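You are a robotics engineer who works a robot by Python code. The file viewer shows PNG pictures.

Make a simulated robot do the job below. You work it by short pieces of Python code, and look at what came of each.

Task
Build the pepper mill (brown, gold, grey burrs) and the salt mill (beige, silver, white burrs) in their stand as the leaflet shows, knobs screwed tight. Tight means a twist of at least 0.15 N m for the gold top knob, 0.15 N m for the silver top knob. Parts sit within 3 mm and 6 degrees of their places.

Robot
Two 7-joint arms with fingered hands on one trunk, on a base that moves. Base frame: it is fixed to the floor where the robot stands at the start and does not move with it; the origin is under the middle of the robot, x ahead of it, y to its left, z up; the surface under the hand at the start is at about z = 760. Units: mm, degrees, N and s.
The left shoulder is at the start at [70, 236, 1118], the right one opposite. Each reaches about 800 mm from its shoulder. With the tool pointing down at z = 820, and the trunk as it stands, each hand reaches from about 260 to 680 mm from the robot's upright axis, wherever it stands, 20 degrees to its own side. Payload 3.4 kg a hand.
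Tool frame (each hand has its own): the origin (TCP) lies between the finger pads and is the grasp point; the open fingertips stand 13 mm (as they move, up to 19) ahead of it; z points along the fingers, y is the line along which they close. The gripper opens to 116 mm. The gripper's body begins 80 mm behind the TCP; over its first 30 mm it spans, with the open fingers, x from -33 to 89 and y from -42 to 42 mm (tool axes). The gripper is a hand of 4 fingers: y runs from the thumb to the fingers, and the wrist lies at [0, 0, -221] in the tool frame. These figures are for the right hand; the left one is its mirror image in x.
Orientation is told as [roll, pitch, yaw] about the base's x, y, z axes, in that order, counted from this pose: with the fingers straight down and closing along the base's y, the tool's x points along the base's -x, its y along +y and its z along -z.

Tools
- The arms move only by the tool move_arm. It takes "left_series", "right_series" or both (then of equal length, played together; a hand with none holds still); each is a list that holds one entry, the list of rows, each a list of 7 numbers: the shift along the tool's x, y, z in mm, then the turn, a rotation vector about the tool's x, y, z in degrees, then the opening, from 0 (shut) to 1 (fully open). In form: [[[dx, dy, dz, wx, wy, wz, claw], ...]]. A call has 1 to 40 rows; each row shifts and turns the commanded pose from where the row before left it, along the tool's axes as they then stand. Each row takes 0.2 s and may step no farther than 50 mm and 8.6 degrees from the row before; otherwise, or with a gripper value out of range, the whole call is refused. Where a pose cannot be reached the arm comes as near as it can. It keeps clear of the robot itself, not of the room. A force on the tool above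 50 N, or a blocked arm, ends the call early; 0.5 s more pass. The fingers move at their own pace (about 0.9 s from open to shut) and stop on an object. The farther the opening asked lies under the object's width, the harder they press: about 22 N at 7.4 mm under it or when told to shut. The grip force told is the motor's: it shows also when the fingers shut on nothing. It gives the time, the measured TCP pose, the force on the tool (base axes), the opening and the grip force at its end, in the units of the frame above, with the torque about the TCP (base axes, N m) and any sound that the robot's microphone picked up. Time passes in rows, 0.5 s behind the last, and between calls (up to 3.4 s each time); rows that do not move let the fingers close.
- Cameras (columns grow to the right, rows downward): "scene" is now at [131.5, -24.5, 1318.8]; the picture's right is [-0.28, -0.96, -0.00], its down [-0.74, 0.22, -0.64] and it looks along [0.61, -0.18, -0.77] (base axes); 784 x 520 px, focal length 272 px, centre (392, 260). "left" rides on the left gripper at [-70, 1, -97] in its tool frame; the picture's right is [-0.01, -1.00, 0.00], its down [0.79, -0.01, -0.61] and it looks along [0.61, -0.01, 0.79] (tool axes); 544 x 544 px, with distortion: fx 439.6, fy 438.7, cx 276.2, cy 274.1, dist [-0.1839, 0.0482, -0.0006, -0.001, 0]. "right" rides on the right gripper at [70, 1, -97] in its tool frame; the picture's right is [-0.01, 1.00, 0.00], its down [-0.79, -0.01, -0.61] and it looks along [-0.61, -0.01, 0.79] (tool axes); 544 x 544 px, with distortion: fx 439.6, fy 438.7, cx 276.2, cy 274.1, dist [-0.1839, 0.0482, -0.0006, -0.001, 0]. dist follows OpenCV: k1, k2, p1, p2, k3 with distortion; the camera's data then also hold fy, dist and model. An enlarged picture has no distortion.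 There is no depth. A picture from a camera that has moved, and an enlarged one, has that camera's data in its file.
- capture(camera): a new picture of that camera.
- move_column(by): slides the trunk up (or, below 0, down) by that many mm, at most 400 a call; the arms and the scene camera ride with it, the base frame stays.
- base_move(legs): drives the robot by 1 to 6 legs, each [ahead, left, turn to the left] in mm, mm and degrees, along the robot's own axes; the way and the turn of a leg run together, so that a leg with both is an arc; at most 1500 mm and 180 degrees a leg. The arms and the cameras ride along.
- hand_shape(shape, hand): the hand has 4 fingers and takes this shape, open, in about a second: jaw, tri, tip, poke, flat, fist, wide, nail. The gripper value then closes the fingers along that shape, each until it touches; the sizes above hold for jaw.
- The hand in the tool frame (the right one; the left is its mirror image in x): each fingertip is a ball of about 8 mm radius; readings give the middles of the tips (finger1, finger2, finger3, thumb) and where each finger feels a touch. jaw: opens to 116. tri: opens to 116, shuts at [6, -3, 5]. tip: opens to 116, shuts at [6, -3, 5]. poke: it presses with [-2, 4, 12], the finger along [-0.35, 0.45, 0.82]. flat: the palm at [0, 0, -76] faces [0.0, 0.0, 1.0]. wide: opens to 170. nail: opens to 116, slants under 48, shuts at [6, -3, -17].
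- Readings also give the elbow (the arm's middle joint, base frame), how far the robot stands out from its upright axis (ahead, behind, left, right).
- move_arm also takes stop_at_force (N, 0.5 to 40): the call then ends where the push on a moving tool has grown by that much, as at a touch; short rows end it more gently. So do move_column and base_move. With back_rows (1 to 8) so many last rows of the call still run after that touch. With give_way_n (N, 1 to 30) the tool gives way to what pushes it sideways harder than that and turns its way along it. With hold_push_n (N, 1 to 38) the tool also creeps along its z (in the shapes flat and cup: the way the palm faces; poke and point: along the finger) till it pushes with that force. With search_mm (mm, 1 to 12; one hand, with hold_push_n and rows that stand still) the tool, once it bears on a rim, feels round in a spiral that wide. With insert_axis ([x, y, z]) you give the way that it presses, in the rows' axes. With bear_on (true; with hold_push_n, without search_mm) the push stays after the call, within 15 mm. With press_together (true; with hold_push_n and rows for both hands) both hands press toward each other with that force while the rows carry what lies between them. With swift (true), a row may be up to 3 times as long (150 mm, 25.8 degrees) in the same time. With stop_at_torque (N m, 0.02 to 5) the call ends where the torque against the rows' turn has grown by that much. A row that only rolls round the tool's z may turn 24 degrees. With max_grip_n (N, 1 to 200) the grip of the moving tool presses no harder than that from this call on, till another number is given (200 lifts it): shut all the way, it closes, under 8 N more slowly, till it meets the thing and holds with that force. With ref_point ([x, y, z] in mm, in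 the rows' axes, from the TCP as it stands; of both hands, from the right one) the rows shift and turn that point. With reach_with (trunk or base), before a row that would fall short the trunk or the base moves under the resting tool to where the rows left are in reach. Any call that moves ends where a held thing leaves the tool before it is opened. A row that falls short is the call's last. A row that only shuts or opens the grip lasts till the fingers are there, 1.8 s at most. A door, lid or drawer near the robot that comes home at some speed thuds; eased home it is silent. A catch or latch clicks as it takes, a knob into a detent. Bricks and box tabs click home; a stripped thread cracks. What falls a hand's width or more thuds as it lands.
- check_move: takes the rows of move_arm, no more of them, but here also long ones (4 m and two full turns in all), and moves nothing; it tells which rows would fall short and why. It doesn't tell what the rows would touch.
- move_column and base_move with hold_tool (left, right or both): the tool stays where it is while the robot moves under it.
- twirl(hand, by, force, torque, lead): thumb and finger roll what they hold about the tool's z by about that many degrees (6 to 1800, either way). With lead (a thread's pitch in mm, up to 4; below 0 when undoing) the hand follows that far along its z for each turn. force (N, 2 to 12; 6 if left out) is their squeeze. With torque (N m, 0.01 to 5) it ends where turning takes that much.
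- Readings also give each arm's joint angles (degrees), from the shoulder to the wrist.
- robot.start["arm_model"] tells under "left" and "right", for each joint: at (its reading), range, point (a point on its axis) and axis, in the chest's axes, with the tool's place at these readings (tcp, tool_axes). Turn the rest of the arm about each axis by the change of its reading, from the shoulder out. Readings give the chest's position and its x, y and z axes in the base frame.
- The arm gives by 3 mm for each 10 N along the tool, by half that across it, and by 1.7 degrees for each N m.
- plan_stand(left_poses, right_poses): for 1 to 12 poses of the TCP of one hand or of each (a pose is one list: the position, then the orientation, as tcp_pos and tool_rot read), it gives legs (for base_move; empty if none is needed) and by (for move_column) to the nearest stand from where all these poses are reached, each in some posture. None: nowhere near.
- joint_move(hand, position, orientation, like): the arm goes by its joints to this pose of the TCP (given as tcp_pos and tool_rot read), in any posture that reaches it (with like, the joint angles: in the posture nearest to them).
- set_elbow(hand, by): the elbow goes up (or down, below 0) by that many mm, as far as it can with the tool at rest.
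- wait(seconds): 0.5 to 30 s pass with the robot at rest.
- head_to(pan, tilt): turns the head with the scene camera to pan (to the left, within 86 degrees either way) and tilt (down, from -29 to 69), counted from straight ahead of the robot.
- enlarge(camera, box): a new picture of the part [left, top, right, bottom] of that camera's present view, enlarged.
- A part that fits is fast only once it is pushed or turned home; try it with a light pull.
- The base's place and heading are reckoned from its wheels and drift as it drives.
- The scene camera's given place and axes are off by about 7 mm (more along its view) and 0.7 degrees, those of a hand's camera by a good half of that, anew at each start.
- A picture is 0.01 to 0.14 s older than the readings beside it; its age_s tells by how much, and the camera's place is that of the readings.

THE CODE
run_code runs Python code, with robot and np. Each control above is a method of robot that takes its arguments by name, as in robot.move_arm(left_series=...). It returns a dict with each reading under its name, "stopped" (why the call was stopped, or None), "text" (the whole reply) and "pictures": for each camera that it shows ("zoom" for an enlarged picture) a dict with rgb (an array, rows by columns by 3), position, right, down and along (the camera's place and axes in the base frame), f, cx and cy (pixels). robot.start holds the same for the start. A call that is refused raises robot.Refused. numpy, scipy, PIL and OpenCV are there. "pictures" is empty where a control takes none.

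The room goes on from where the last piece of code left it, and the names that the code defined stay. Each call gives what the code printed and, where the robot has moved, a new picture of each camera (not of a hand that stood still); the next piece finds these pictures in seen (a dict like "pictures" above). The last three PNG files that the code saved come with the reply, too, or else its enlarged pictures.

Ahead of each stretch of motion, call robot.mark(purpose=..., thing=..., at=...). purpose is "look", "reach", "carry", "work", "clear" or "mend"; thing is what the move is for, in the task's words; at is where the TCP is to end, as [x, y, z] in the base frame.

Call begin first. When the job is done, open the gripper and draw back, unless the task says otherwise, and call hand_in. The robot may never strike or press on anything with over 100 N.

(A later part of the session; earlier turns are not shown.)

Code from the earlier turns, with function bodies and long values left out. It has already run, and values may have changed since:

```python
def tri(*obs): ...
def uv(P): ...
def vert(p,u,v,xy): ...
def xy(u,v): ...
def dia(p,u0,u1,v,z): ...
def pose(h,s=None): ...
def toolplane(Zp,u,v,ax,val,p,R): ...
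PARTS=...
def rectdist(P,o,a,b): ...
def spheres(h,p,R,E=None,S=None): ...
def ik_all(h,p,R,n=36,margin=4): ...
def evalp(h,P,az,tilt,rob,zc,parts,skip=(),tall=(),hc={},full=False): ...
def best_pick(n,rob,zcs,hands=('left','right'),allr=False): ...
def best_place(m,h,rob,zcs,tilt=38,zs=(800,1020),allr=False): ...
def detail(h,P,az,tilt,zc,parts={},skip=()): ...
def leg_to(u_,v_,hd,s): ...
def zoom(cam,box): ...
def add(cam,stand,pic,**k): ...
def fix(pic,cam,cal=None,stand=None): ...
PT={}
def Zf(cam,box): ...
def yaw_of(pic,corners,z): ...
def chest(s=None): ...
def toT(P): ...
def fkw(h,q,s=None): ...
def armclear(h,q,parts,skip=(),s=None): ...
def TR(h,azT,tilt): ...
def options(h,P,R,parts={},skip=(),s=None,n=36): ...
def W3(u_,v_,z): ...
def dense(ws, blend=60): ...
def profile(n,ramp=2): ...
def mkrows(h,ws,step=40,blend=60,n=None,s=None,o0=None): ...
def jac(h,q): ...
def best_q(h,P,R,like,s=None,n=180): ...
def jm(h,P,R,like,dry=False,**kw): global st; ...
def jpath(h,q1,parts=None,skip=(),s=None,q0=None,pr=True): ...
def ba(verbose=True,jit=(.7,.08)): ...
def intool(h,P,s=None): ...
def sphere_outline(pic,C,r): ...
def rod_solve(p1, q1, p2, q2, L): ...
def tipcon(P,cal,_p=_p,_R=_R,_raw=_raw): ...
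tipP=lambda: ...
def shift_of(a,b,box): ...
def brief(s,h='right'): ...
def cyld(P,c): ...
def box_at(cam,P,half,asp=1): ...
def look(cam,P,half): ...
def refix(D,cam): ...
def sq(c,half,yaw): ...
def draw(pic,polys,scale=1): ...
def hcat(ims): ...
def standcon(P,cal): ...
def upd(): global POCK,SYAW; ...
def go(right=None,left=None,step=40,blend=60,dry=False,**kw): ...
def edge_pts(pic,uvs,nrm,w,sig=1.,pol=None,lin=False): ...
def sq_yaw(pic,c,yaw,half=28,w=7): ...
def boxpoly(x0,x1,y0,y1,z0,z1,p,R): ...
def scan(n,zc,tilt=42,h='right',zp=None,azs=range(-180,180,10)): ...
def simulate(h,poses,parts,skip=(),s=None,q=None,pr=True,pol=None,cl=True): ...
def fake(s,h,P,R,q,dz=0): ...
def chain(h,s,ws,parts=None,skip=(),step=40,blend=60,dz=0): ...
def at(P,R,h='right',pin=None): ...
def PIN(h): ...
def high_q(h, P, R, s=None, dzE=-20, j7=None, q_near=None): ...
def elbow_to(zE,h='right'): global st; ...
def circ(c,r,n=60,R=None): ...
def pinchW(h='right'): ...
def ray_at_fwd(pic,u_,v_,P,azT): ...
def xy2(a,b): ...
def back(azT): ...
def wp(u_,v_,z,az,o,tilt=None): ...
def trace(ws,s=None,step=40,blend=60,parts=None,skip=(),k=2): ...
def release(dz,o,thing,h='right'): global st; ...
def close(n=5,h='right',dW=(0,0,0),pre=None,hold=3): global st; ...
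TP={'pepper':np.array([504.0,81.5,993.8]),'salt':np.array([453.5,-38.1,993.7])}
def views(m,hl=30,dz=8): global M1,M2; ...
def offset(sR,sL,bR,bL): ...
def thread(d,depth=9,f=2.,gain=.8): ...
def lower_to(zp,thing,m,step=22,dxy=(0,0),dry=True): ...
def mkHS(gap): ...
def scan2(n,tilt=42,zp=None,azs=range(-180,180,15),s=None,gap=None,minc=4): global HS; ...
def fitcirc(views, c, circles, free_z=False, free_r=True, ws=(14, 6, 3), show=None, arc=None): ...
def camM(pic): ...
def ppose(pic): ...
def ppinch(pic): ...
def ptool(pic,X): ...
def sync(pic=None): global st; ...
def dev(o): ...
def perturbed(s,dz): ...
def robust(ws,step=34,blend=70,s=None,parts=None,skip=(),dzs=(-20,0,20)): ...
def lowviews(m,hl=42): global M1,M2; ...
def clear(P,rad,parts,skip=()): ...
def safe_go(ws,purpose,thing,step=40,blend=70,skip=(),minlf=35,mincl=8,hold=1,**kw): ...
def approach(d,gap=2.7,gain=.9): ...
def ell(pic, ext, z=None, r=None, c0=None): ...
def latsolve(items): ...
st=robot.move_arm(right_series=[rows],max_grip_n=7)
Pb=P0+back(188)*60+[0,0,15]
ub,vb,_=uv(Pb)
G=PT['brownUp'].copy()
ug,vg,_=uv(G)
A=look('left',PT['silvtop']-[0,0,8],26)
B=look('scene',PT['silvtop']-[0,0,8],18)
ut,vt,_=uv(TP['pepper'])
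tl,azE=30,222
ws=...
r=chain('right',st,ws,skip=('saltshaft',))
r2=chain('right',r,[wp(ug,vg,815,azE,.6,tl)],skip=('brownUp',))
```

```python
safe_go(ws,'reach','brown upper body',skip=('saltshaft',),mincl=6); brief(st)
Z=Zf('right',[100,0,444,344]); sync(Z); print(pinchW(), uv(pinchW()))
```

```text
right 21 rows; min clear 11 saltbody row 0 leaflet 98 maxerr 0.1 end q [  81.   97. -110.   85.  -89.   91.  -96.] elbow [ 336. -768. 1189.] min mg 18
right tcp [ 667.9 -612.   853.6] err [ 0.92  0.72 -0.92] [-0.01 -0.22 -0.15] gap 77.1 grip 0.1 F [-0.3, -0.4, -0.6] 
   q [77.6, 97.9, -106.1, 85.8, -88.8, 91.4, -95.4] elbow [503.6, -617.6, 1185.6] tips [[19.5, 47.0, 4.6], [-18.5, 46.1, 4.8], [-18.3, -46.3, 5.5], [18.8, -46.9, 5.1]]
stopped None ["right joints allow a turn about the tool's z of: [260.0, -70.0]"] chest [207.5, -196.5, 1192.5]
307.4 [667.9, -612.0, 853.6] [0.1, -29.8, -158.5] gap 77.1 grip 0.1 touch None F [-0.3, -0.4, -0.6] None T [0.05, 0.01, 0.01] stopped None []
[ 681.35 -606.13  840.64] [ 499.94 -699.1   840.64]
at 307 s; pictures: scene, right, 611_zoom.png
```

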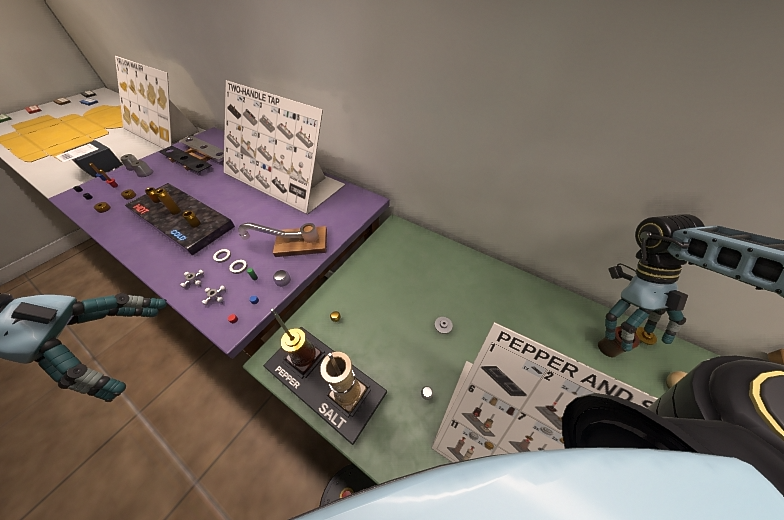

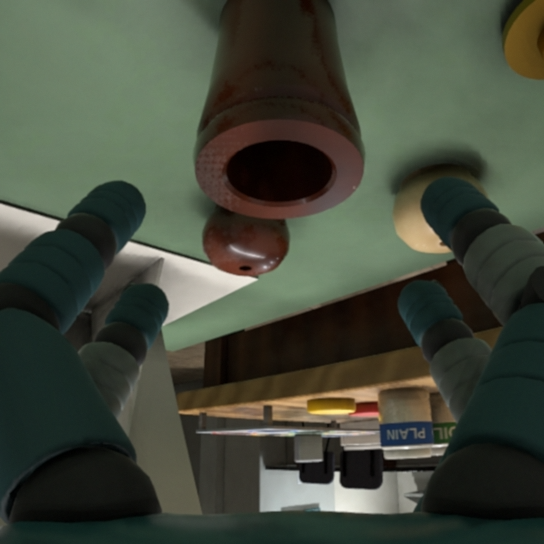

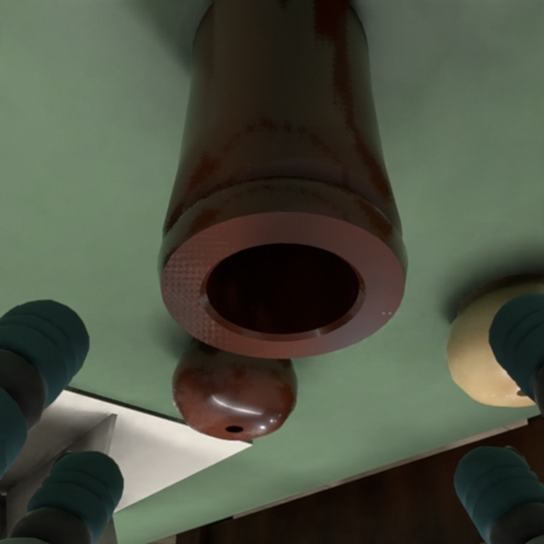

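```python
ZH1=Zf('right',[170,130,544,400]) if False else None
c,_=ell(Z,(161,406,211,359),r=24.3,c0=G); c1,rr=ell(Z,(161,406,211,359),z=826.9,c0=G); print(G)
HB1=look('right',PT['brownhead']-[0,0,15],60)
C=np.r_[(c[:2]+c1[:2])/2,812.6]; R=TR('right',azE,tl)
robot.mark(purpose='reach',thing='brown upper body',at=list(map(float,at(C,R))))
go(right=[(at(C+[0,0,4],R),R,.62),(at(C,R),R,.55)],step=12,blend=4,hold=1)
Z=Zf('right',[100,40,444,384]); sync(Z); print(pinchW()-C)
```

```text
centre [ 677.9 -606.7  828.4] uv [ 496.9 -700.8  828.4] r 24.3 res [-0.3  0.3  0.4 -0.5]
centre [ 675.9 -607.5  826.9] uv [ 495.3 -702.2  826.9] r 24.79 res [-0.3  0.3  0.4 -0.5]
[ 676.75 -608.64  826.86]
right tcp [ 664.  -613.1  824.9] err [ 0.69 -0.16 -1.22] [ 0.12 -0.06  0.25] gap 63.9 grip 0.1 F [-0.3, 0.0, 0.7] 
   q [74.7, 95.5, -108.9, 83.9, -87.5, 85.9, -95.8] elbow [510.1, -612.8, 1186.1] tips [[19.3, 38.6, 5.3], [-18.6, 39.8, 4.8], [-18.9, -39.5, 4.6], [18.7, -39.9, 4.8]]
stopped None ["right joints allow a turn about the tool's z of: [260.0, -70.0]"] chest [207.5, -196.5, 1192.5]
[-0.76 -0.74 -0.05]
at 309 s; pictures: scene, right, 614_zoom.png, 616_zoom.png
```

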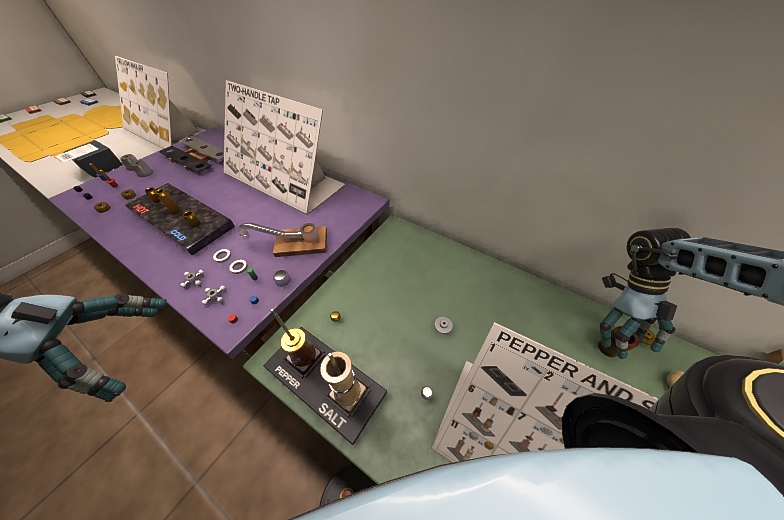

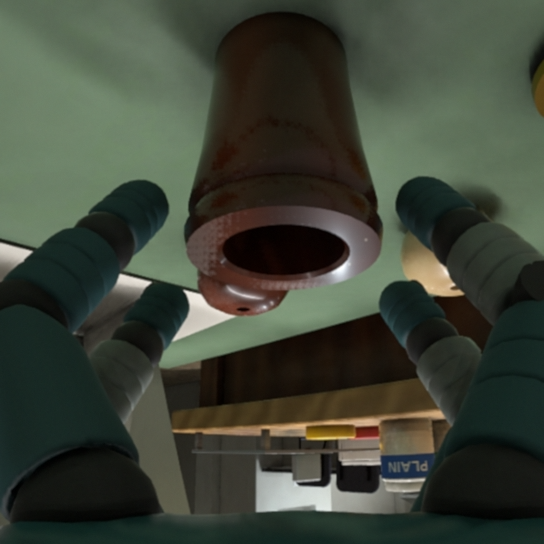

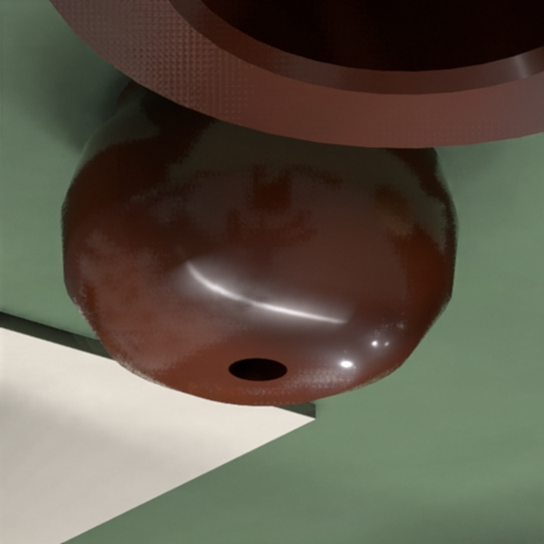

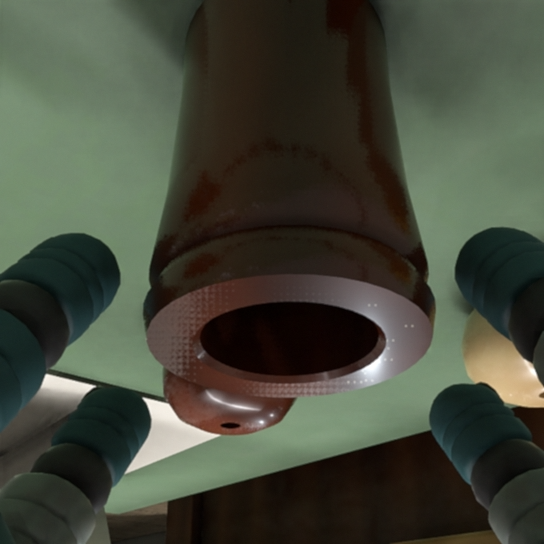

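```python
c,_=ell(Z,(146,434,274,398),r=24.4,c0=G)
off=c[:2]-pinchW()[:2]; print(off, c[2]-pinchW()[2])
if np.linalg.norm(off)<3.5:
    close(7,dW=(off[0]*.7,off[1]*.7,0),hold=9)
    Z=Zf('right',[100,40,444,384])
```

```text
centre [ 677.7 -607.3  828. ] uv [ 496.9 -701.4  828. ] r 24.4 res [-0.1  0.1  0.1 -0.2]
[1.55 0.55] 15.464634113927673
311.3 [666.2, -611.7, 826.3] [-0.1, -29.9, -158.0] gap 28.3 grip 7.4 touch [[17.7, 23.7, 3.7], None, None, [18.6, -24.0, 3.8]] F [-0.2, -0.5, 0.0] [0.16, -0.1, -0.01] T [0.02, 0.0, 0.01] stopped None []
[[19.0, 30.4, 4.9], [-18.6, 6.5, 4.1], [-18.9, -6.2, 4.5], [19.5, -29.7, 3.6]]
at 311 s; pictures: scene, right, 619_zoom.png
```

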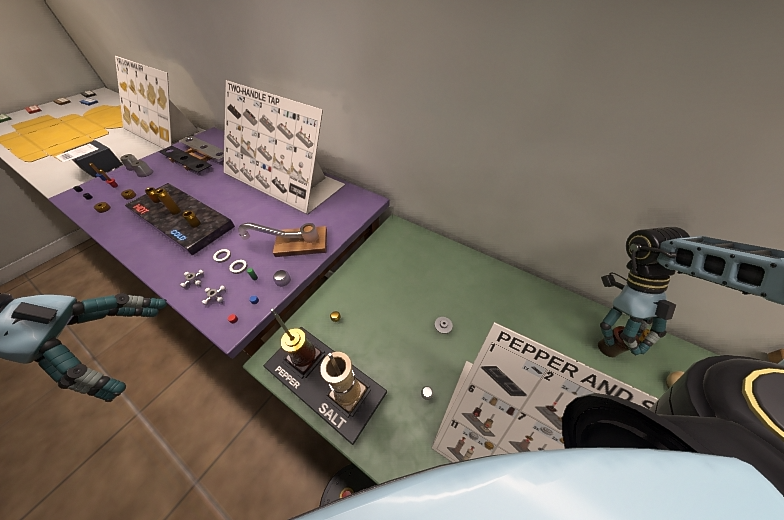

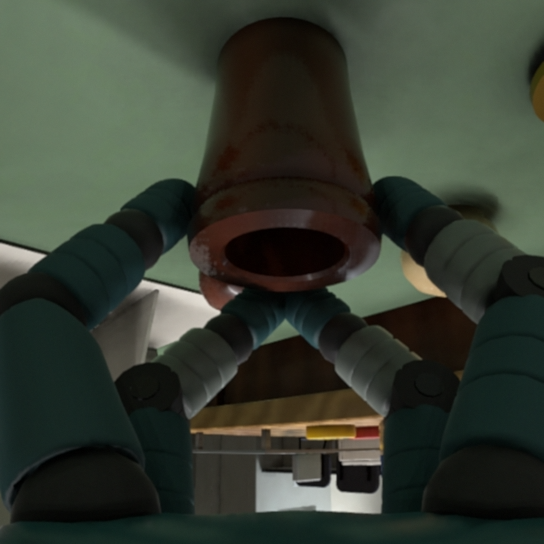

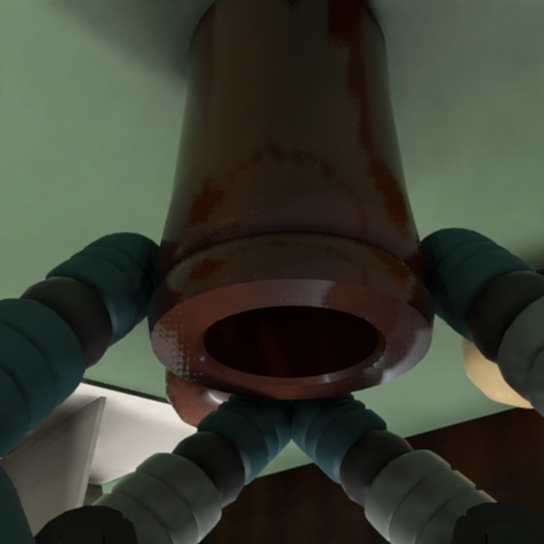

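```python
PARTS.pop('brownUp',None)
sync(Z); P0=pinchW(); u0,v0,_=uv(P0); HUP=P0[2]-760; print(HUP)
ws=[wp(u0,v0,834,azE,0,tl),wp(u0-20,v0+70,853,azE-10,0,tl),wp(430,-450,878,185,0,tl),wp(320,-260,990,172,0,tl),wp(190,-150,1066,170,0,tl),wp(ut,vt,1061,170,0,tl)]
safe_go(ws,'carry','brown upper body',step=34,blend=70); brief(st)
M1=Zf('right',[100,0,444,344]); sync(M1); M2=look('left',TP['pepper']+[0,0,35],90); print(pinchW(),TP['pepper'])
```

```text
52.070432525487035
right 27 rows; min clear 43 wall row 0 leaflet 90 maxerr 0.1 end q [101.  13. -90.  87. -57.  73.  41.] elbow [ 336. -401. 1244.] min mg 20
right tcp [ 495.3   85.5 1078.3] err [ 3.   -1.43  3.78] [0.15 0.26 0.1 ] gap 27.9 grip 7.4 F [-0.5, -0.1, 0.0] 
   q [104.1, 13.9, -93.1, 88.3, -53.6, 70.4, 39.3] elbow [631.0, -274.0, 1255.4] tips [[19.2, 29.5, 5.1], [-19.1, 5.8, 4.4], [-18.9, -4.8, 3.9], [18.9, -28.9, 3.7]]
stopped None ["right joints allow a turn about the tool's z of: [180.0, -220.0]"] chest [206.9, -193.5, 1194.5]
317.9 [495.3, 85.5, 1078.3] [0.0, -30.3, 149.8] gap 27.9 grip 7.4 touch [[18.7, 24.3, 4.1], None, None, [18.7, -23.4, 4.5]] F [-0.5, -0.1, 0.0] None T [-0.02, -0.01, 0.0] stopped None []
[ 508.17   78.23 1064.67] [505.3  79.8 993.3]
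at 318 s; pictures: scene, right, 623_zoom.png, 625_zoom.png
```

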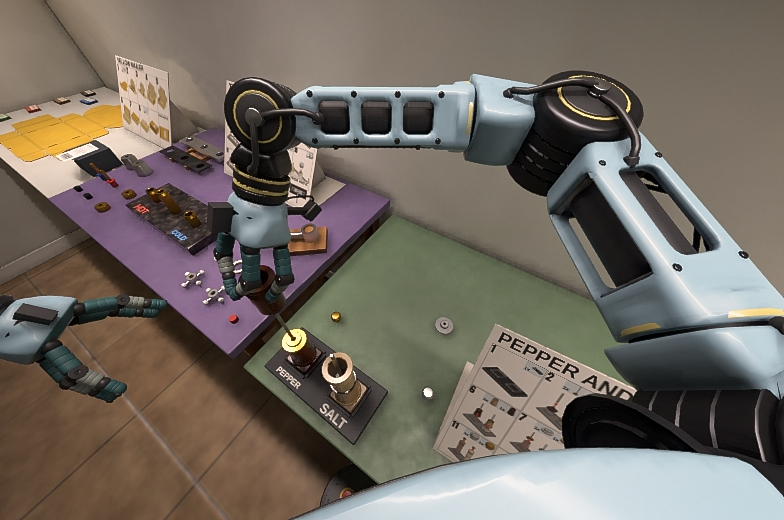

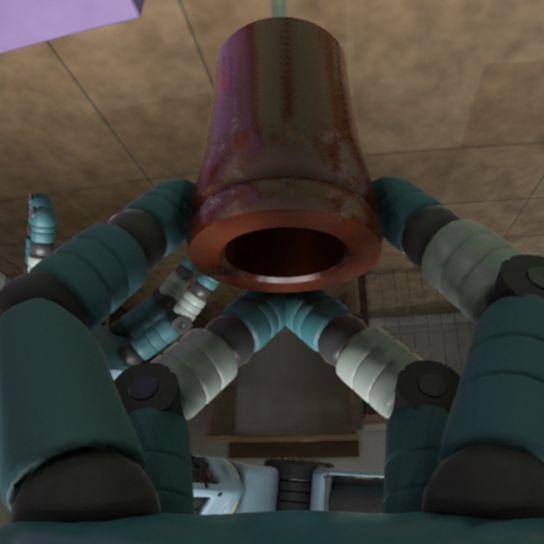

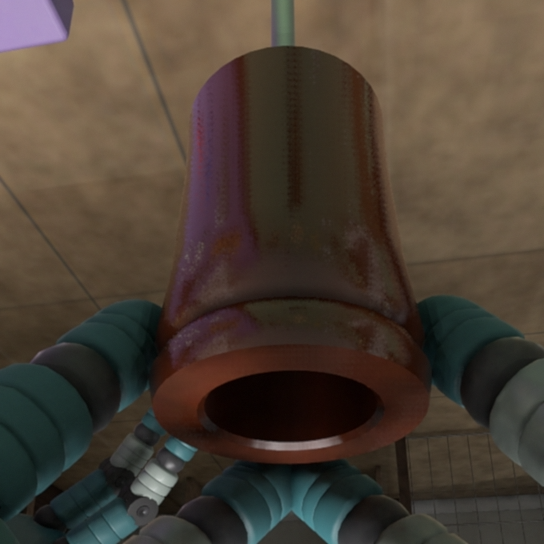

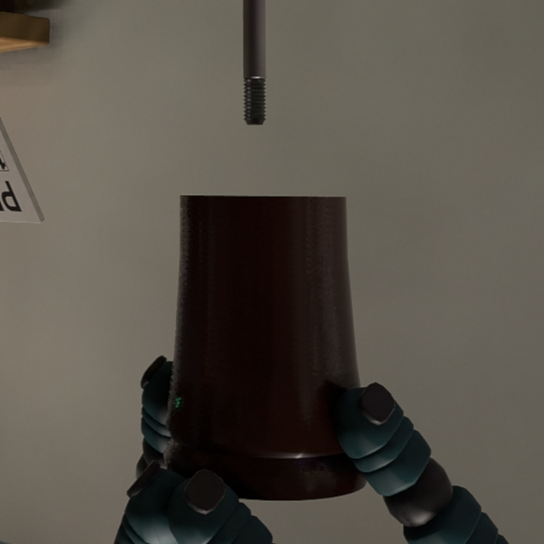

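```python
Pm=TP['pepper']
d2=latsolve([(M1,(283,40),Pm,(287,115),Pm),(M2,(254.5,124),Pm,(263.5,196),Pm)]); print(d2)
lower_to(938.5,'brown upper body','pepper',dxy=tuple(d2))
M1=Zf('right',[130,0,430,300]); sync(M1); M2=look('left',np.r_[TP['pepper'][:2],895],56); print(pinchW())
```

```text
n [-0.49 -0.87] e -0.7
n [0.91 0.41] e -2.23
[-3.77  2.95]
right 9 rows; min clear 44 saltbody row 8 leaflet 119 maxerr 0.2 end q [  93.   12. -102.   89.  -62.   59.   35.] elbow [ 336. -394. 1203.] min mg 35
right tcp [494.   90.7 952.1] err [ 2.52  2.41 -0.  ] [ 0.06 -0.04  0.1 ] gap 27.9 grip 6.7 F [0.6, 0.5, -0.6] 
   q [92.5, 12.3, -101.6, 88.4, -62.6, 59.1, 35.6] elbow [633.3, -263.7, 1198.5] tips [[19.2, 29.5, 5.1], [-19.1, 5.8, 4.4], [-18.9, -4.8, 3.9], [18.9, -28.9, 3.7]]
stopped None ["right joints allow a turn about the tool's z of: [180.0, -210.0]"] chest [206.9, -193.4, 1194.5]
320.2 [494.0, 90.7, 952.1] [0.1, -30.3, 149.8] gap 27.9 grip 6.7 touch [[18.6, 24.3, 4.2], None, None, [18.6, -22.6, 3.8]] F [0.6, 0.5, -0.6] None T [-0.01, 0.01, 0.02] stopped None []
[505.61  81.35 939.59]
at 320 s; pictures: scene, right, 628_zoom.png, 630_zoom.png
```

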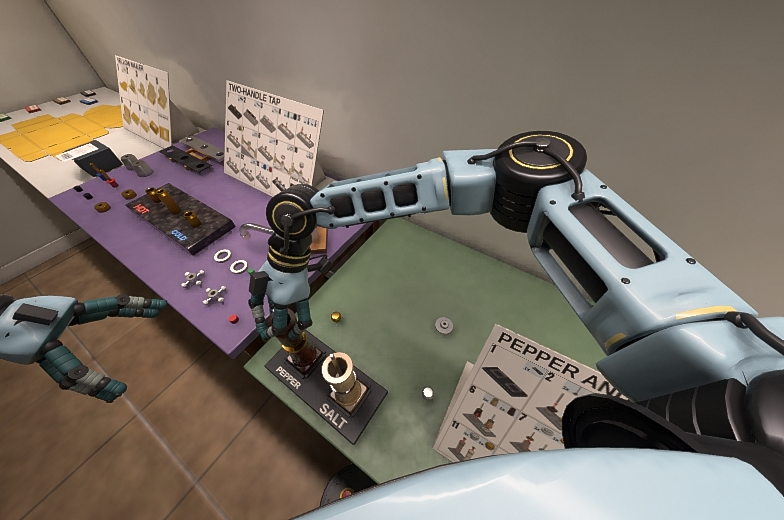

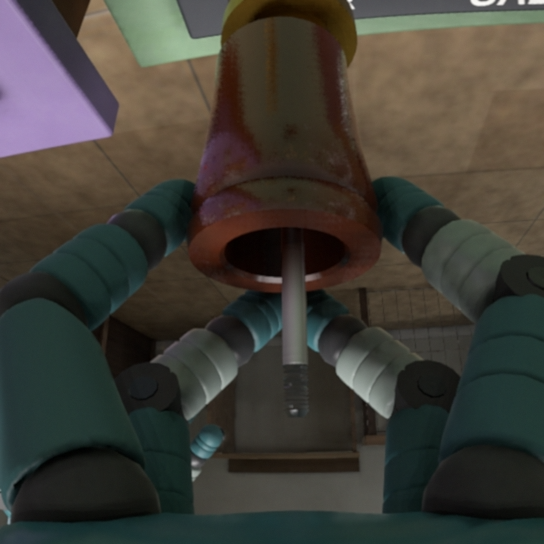

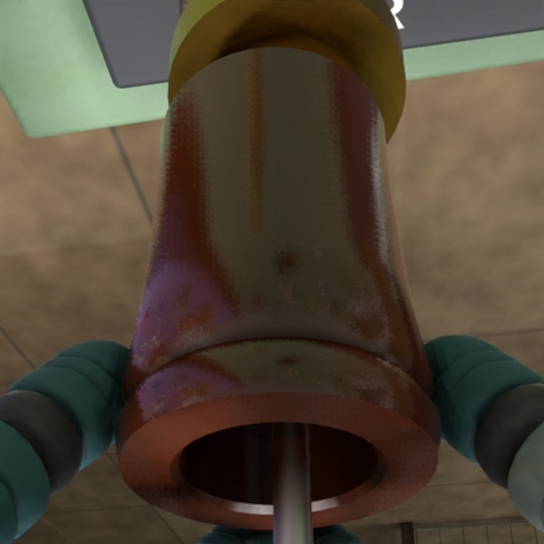

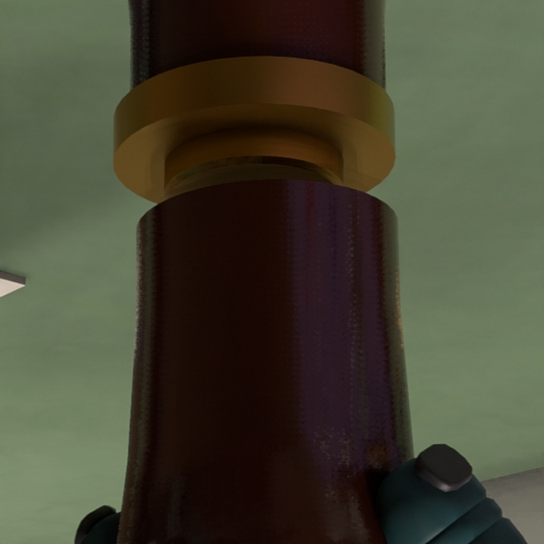

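```python
Pm=np.array([504.3,81.3,880])
d=latsolve([(M1,(287,85),Pm,(274.5,130),Pm),(M2,(254.5,158),Pm,(267.5,225),Pm)]); print(d)
p,R=pose('right'); dd=np.r_[d,0]; dz=(874.0+HUP)-pinchW()[2]-0.5
robot.mark(purpose='carry',thing='brown upper body',at=list(map(float,p+dd+[0,0,dz])))
go(right=[(p+dd+[0,0,-2],R,0),(p+dd+[0,0,dz],R,0)],step=3.5,blend=0.5,stop_at_force=2.2); brief(st)
M1=Zf('right',[130,0,430,300]); sync(M1); M2=look('left',np.r_[TP['pepper'][:2],895],56); print(pinchW())
```

```text
n [-0.49 -0.87] e 2.66
n [0.91 0.41] e -2.09
[-1.23 -2.36]
right tcp [490.6  88.3 939.5] err [-0.84  2.22  0.32] [ 0.04 -0.04  0.02] gap 27.9 grip 7.1 F [-0.3, 1.3, 0.3] 
   q [91.5, 12.2, -102.5, 88.8, -63.7, 57.8, 35.7] elbow [635.3, -265.8, 1195.5] tips [[19.2, 29.5, 5.1], [-19.1, 5.8, 4.4], [-18.9, -4.8, 3.9], [18.9, -28.9, 3.7]]
stopped stopped in row 7 (right hand): the force on the tool changed by as much as was asked; the commanded pose now lies on the row's line, as far along as the tool got ["right joints allow a turn about the tool's z of: [180.0, -210.0]", "stopped in row 7 (right hand): the force on the tool changed by as much as was asked; the commanded pose now lies on the row's line, as far along as the tool got"] chest [207.0, -193.4, 1194.4]
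322.3 [490.6, 88.3, 939.5] [0.1, -30.3, 149.8] gap 27.9 grip 7.1 touch [[17.5, 24.6, 4.4], None, None, [17.9, -22.7, 4.0]] F [-0.3, 1.3, 0.3] None T [-0.02, -0.03, -0.01] stopped stopped in row 7 (right hand): the force on the tool changed by as much as was asked; the commanded pose now lies on the row's line, as far along as the tool got ["stopped in row 7 (right hand): the force on the tool changed by as much as was asked; the commanded pose now lies on the row's line, as far along as the tool got"]
[503.66  80.62 927.48]
at 322 s; pictures: scene, right, 633_zoom.png, 635_zoom.png
```

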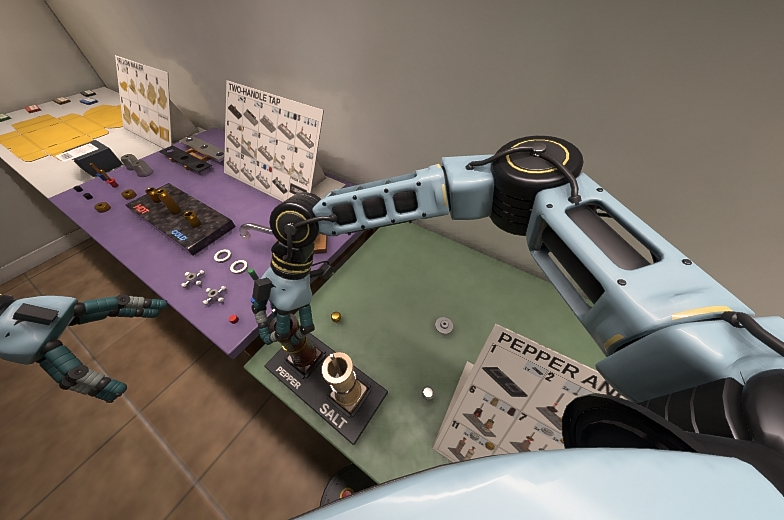

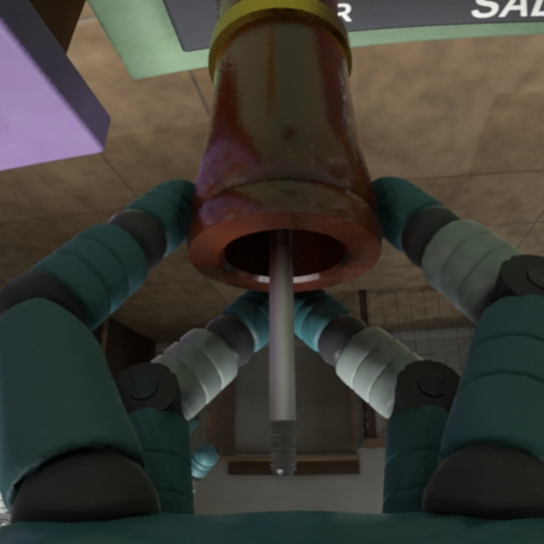

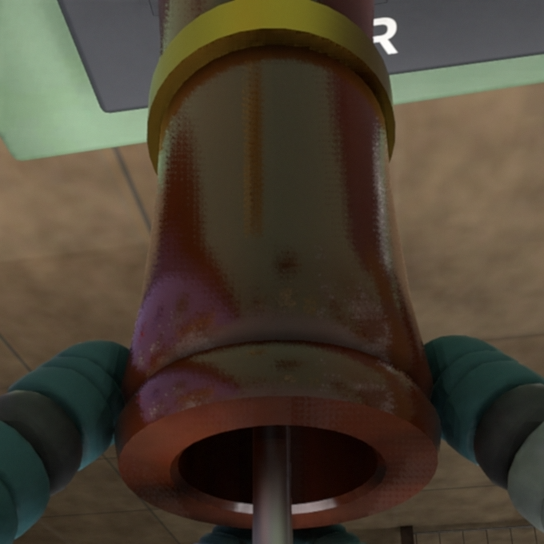

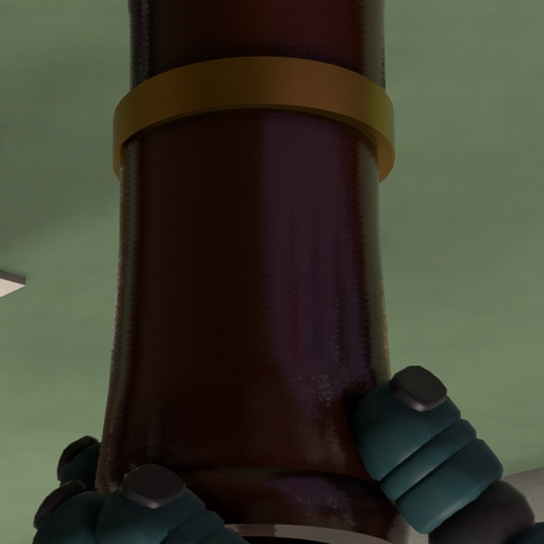

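```python
release(0,.64,'brown upper body')
PARTS['pepbody']=(95,-116,25,182)
M2=look('left',np.r_[TP['pepper'][:2],895],56)
P0=pinchW(); Pb=P0+back(170)*65+[0,0,15]; ub,vb,_=uv(Pb)
G=PT['silvtop'].copy(); ug,vg,_=uv(G)
ws=[wp(ub,vb,Pb[2],170,.64,30),wp(290,-240,900,174,.6,38),wp(ug,vg+8,830,178,.56,42),wp(ug,vg,786,178,.56,42)]
trace(ws,skip=('pepshaft',))
safe_go(ws,'reach','silver top plate',skip=('pepshaft',),mincl=6); brief(st)
Z=Zf('right',[130,30,430,330]); sync(Z); print(pinchW(), uv(pinchW()))
```

```text
323.6 [491.4, 87.6, 938.5] [0.1, -30.3, 149.8] gap 74.5 grip 0.0 touch None F [0.3, 0.4, -0.6] [0.13, -0.09, 0.02] T [0.02, 0.04, 0.0] stopped None []
    [  91.   14. -102.   88.  -63.   59.   34.] [ 340. -398. 1195.] 11 pepbody 115
    [  92.   22. -101.   90.  -61.   63.   27.] [ 364. -429. 1197.] 21 pepbody 115
    [  89.   34. -101.   94.  -59.   65.   17.] [ 390. -482. 1185.] 58 saltbody 109
    [  85.   45. -101.   94.  -56.   70.    4.] [ 403. -531. 1173.] 103 leaflet 103
    [  81.   53. -102.   92.  -55.   73.   -8.] [ 406. -572. 1162.] 93 silvtop 98
    [  76.   59. -103.   89.  -54.   75.  -21.] [ 404. -602. 1150.] 51 silvtop 92
    [  71.   57. -105.   84.  -54.   73.  -27.] [ 401. -600. 1134.] 18 silvtop 83
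right 14 rows; min clear 11 pepbody row 0 leaflet 81 maxerr 0.2 end q [  71.   57. -105.   83.  -54.   72.  -28.] elbow [ 400. -598. 1131.] min mg 37
right tcp [ 641.2 -217.6  802.3] err [-0.84 -1.   -0.01] [ 0.2  -0.3  -0.07] gap 64.7 grip 0.1 F [0.5, 0.4, -0.4] 
   q [69.0, 57.6, -102.8, 84.4, -55.5, 71.7, -27.4] elbow [619.8, -482.8, 1128.2] tips [[19.2, 40.7, 4.4], [-19.2, 40.3, 4.8], [-19.2, -41.2, 3.6], [18.9, -39.9, 5.1]]
stopped None ["right joints allow a turn about the tool's z of: [210.0, -150.0]"] chest [208.4, -195.4, 1196.1]
327.6 [641.2, -217.6, 802.3] [-0.4, -41.8, 157.9] gap 64.7 grip 0.1 touch None F [0.5, 0.4, -0.4] None T [0.0, -0.01, -0.02] stopped None []
[ 651.98 -222.01  785.99] [ 339.14 -349.03  785.99]
at 328 s; pictures: scene, right, 639_zoom.png, 642_zoom.png
```

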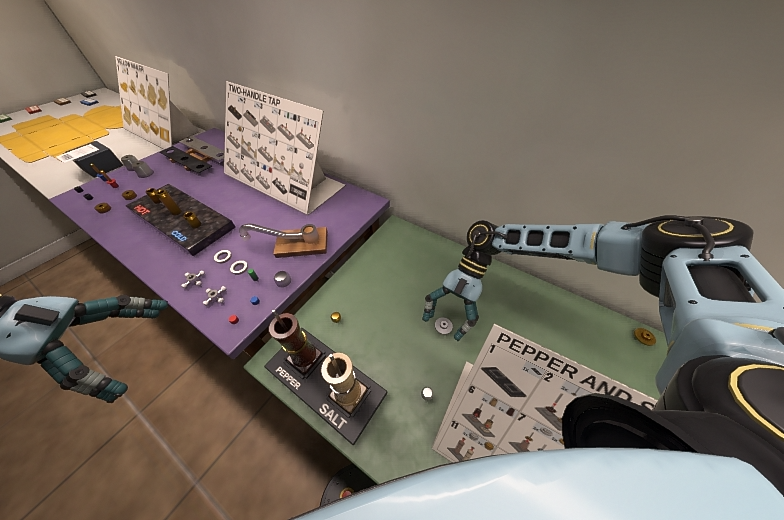

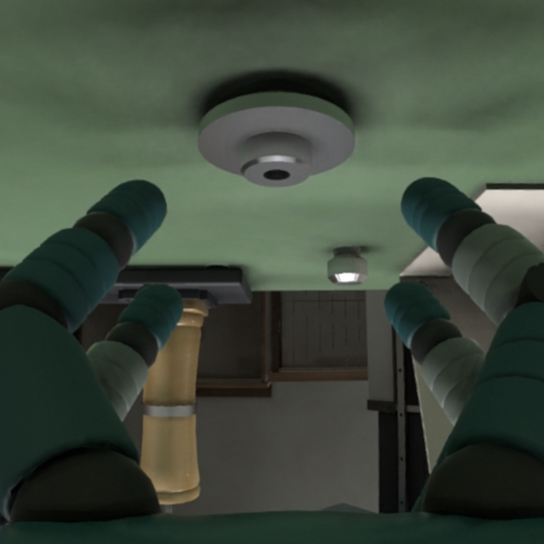

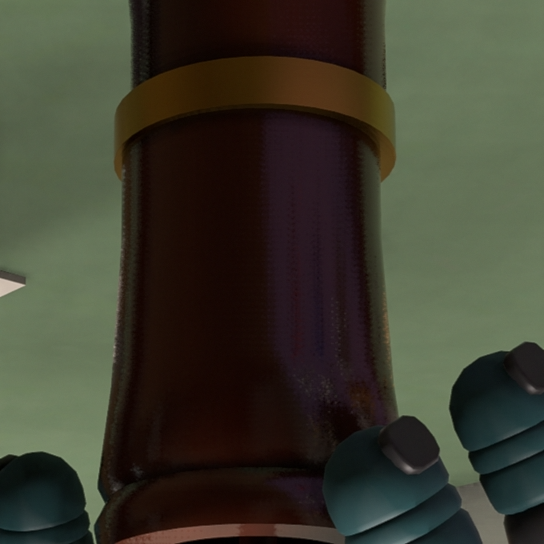

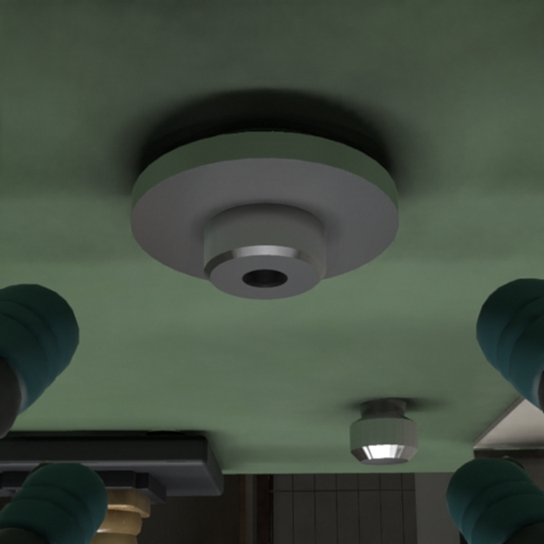

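```python
X,res=tri((Z,265,277.5),(B,399,229.5),(A,266,329)); print(X,res)
for z in (769,770): c,r_=ell(Z,(130,400,157,None),z=z,c0=G)
for z in (769,770): c,r_=ell(B,(264,521,134,371),z=z,c0=G)
print(vert(Z,265,131,X[:2]+back(178)[:2]*22.2), vert(Z,265,157,X[:2]+back(178)[:2]*22.2))
KZ=Zf('right',[315,235,380,300])
```

```text
[ 653.53 -221.2   777.23] [0.5, 0.2, 0.6]
centre [ 653.5 -220.8  769. ] uv [ 340.1 -347.4  769. ] r 21.75 res [-0.  0. -0.]
centre [ 655.3 -221.6  770. ] uv [ 342.1 -347.5  770. ] r 21.36 res [-0.  0.  0.]
centre [ 654.  -221.2  769. ] uv [ 340.7 -347.6  769. ] r 22.1 res [-0.3  0.3  0.3 -0.3]
centre [ 653.5 -221.1  770. ] uv [ 340.2 -347.7  770. ] r 22.06 res [-0.3  0.3  0.3 -0.3]
[ 674.09 -229.59  765.56] [ 674.09 -229.58  769.4 ]
at 328 s; pictures: 644_zoom.png
```

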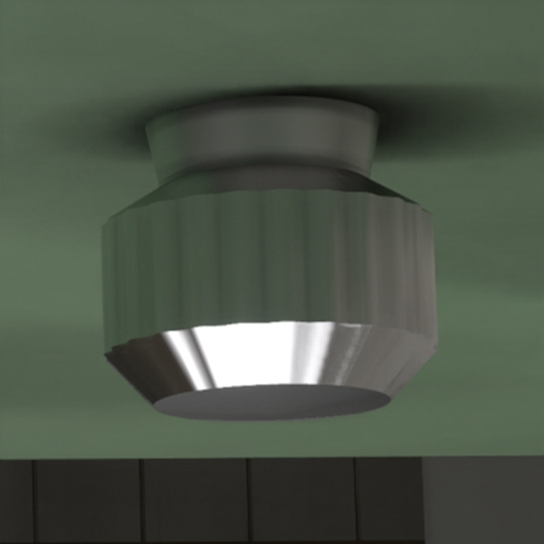

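```python
C=np.array([653.3,-221.0,770.3]); R=TR('right',178,42)
robot.mark(purpose='reach',thing='silver top plate',at=list(map(float,at(C,R))))
go(right=[(at(C+[0,0,4],R),R,.5),(at(C,R),R,.46)],step=5,blend=2,stop_at_force=2.0); brief(st)
Z=Zf('right',[130,60,430,360]); sync(Z); print(pinchW()-C)
```

```text
right tcp [ 642.  -216.5  786.5] err [-0.33  0.43 -0.11] [ 0.27 -0.11 -0.37] gap 53.5 grip 0.1 F [-0.7, -1.1, -0.4] 
   q [67.1, 55.5, -102.8, 81.3, -55.2, 71.0, -29.1] elbow [623.8, -476.1, 1122.9] tips [[18.6, 33.8, 4.9], [-18.8, 35.6, 5.0], [-18.5, -35.2, 5.3], [18.6, -35.0, 4.9]]
stopped None ["right joints allow a turn about the tool's z of: [210.0, -140.0]"] chest [208.4, -195.4, 1196.1]
329.6 [642.0, -216.5, 786.5] [-0.4, -42.0, 157.6] gap 53.5 grip 0.1 touch None F [-0.7, -1.1, -0.4] None T [0.02, 0.0, -0.01] stopped None []
[-0.31  0.85  0.88]
at 330 s; pictures: scene, right, 646_zoom.png
```

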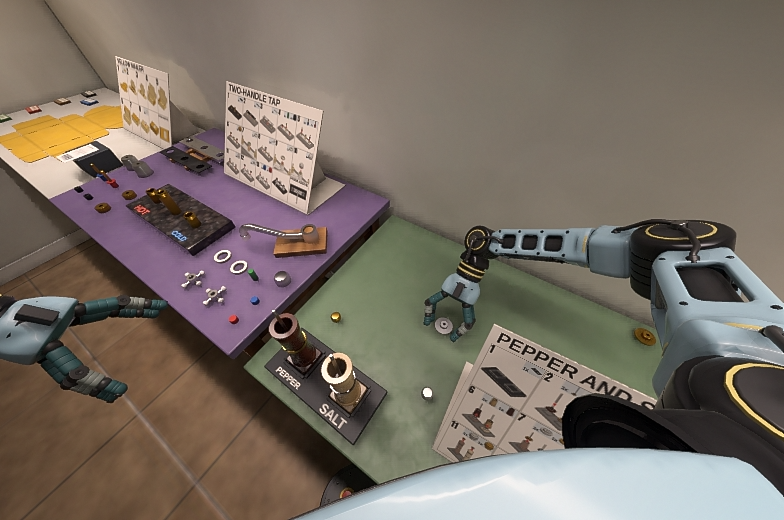

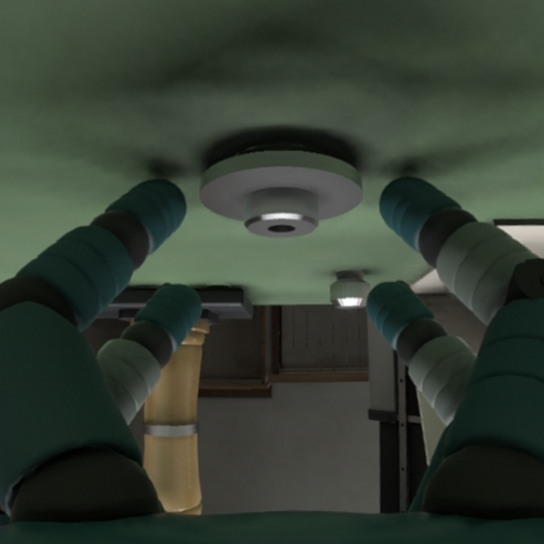

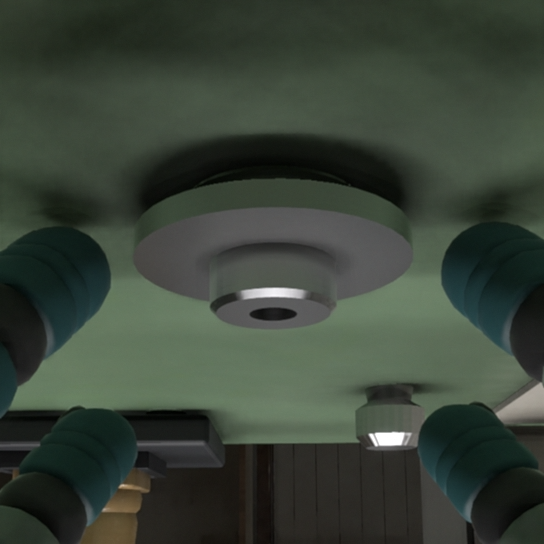

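```python
c,_=ell(Z,(133,414,207,None),r=21.9,c0=np.r_[G[:2],770])
X,res=tri((Z,273,314),(B,399,229.5),(A,266,329)); print(X,res)
off=(c[:2]+X[:2])/2-pinchW()[:2]; print('off',off,'rim top above pinch',c[2]-pinchW()[2])
p,R=pose('right')
go(right=[(p+np.r_[off*.7,-2.6],R,.43)],step=0.9,blend=0.1,stop_at_force=1.5); brief(st)
Z=Zf('right',[130,60,430,360]); sync(Z); print(pinchW()-C)
```

```text
centre [ 653.4 -219.9  769.3] uv [ 339.7 -346.6  769.3] r 21.9 res [-0.  0. -0.]
[ 653.37 -220.68  777.56] [0.8, 0.5, 0.6]
off [ 0.39 -0.14] rim top above pinch -1.8751735736092314
right tcp [ 642.8 -215.4  786.1] err [0.5  0.78 1.2 ] [ 0.04 -0.04 -0.08] gap 50.8 grip 0.0 F [0.2, -0.2, 1.8] 
   q [67.0, 55.3, -102.8, 81.0, -55.3, 71.0, -29.1] elbow [622.5, -471.3, 1121.0] tips [[19.1, 32.3, 5.0], [-18.7, 32.5, 4.5], [-19.3, -33.5, 5.1], [19.6, -33.3, 4.5]]
stopped stopped in row 5 (right hand): the force on the tool changed by as much as was asked; the commanded pose now lies on the row's line, as far along as the tool got ["right joints allow a turn about the tool's z of: [210.0, -140.0]", "stopped in row 5 (right hand): the force on the tool changed by as much as was asked; the commanded pose now lies on the row's line, as far along as the tool got"] chest [208.3, -195.5, 1196.1]
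331.3 [642.8, -215.4, 786.1] [-0.2, -42.0, 157.6] gap 50.8 grip 0.0 touch [[22.7, 36.7, 13.2], None, None, [23.3, -37.5, 14.1]] F [0.2, -0.2, 1.8] None T [-0.05, -0.04, 0.0] stopped stopped in row 5 (right hand): the force on the tool changed by as much as was asked; the commanded pose now lies on the row's line, as far along as the tool got ["stopped in row 5 (right hand): the force on the tool changed by as much as was asked; the commanded pose now lies on the row's line, as far along as the tool got"]
[ 0.2   0.54 -1.07]
at 331 s; pictures: scene, 649_zoom.png
```

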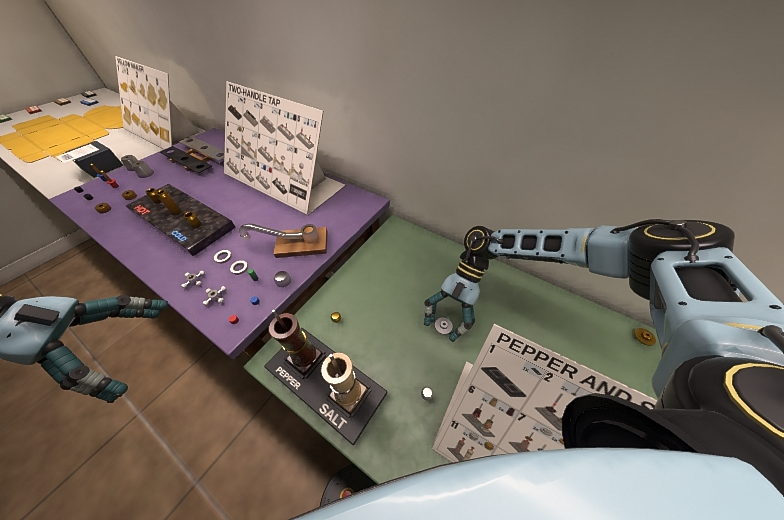

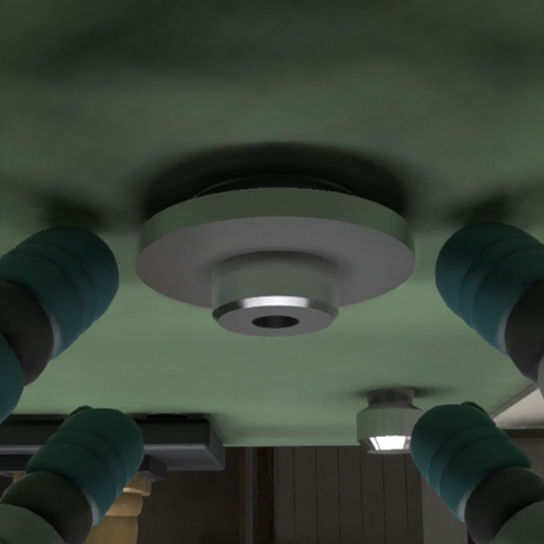

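```python
close(5,hold=8)
Z=Zf('right',[130,60,430,360]); sync(Z); print(pinchW()-C)
```

```text
333.8 [642.5, -215.5, 786.2] [-0.1, -42.0, 157.5] gap 24.6 grip 4.9 touch [[20.5, 27.8, 8.7], None, None, [18.0, -18.5, 4.8]] F [-0.4, -1.6, 2.8] [0.08, -0.57, 2.57] T [-0.07, 0.04, -0.01] stopped None []
[[19.3, 29.2, 5.6], [-18.4, 6.0, 4.1], [-18.6, -6.1, 4.1], [18.0, -24.8, 4.4]]
[-0.11  0.55 -0.82]
at 334 s; pictures: scene, right, 652_zoom.png
```

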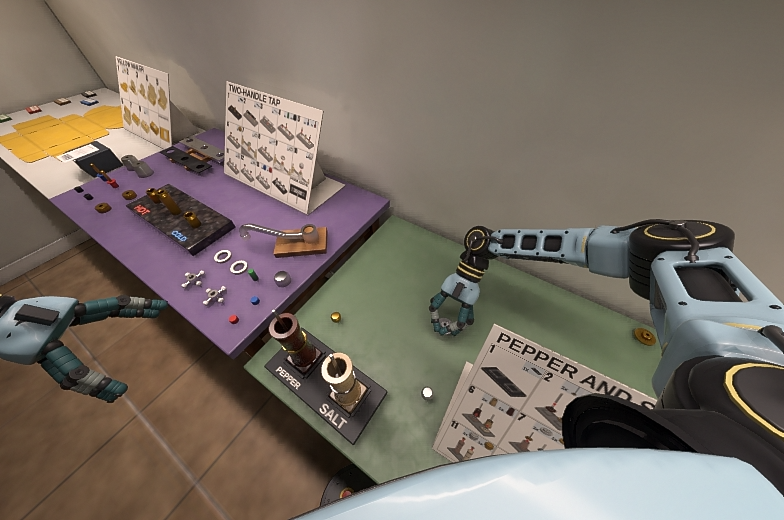

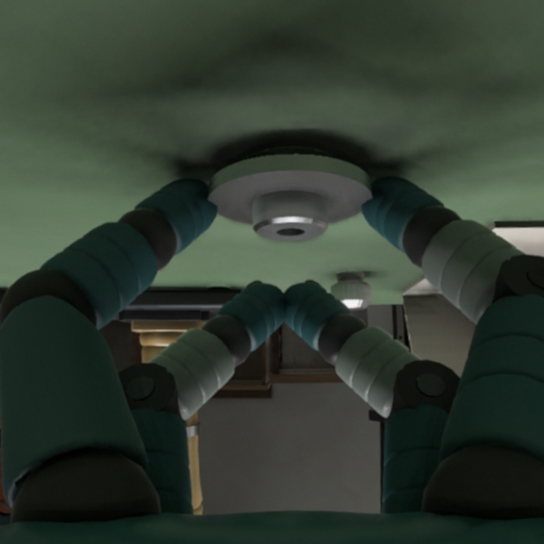

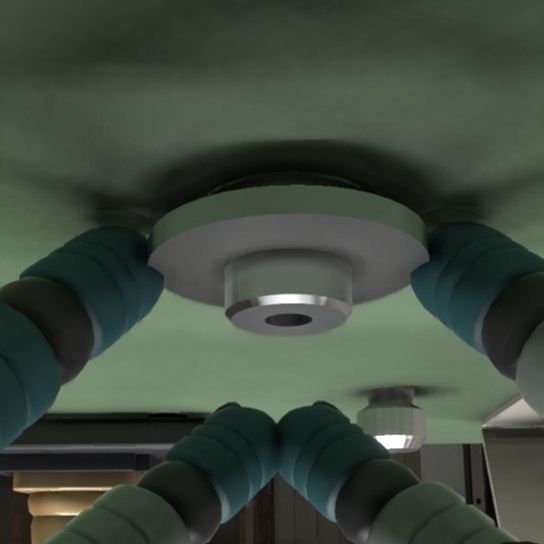

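```python
p,R=pose('right')
robot.mark(purpose='carry',thing='silver top plate',at=list(map(float,p+[0,0,22])))
rows=[list(map(float,R.T@np.array([0,0,dz])))+[0,0,0,0.0] for dz in (2,4,7,9)]
st=robot.move_arm(right_series=[rows]); brief(st)
Z=Zf('right',[130,60,430,360]); sync(Z)
```

```text
335.2 [643.4, -215.0, 808.6] [-0.3, -41.9, 157.7] gap 24.0 grip 2.5 touch [[19.2, 22.5, 3.6], None, None, [17.9, -19.5, 4.8]] F [-0.2, 0.2, -1.4] None T [0.01, 0.01, 0.04] stopped None []
at 335 s; pictures: scene, right, 655_zoom.png
```

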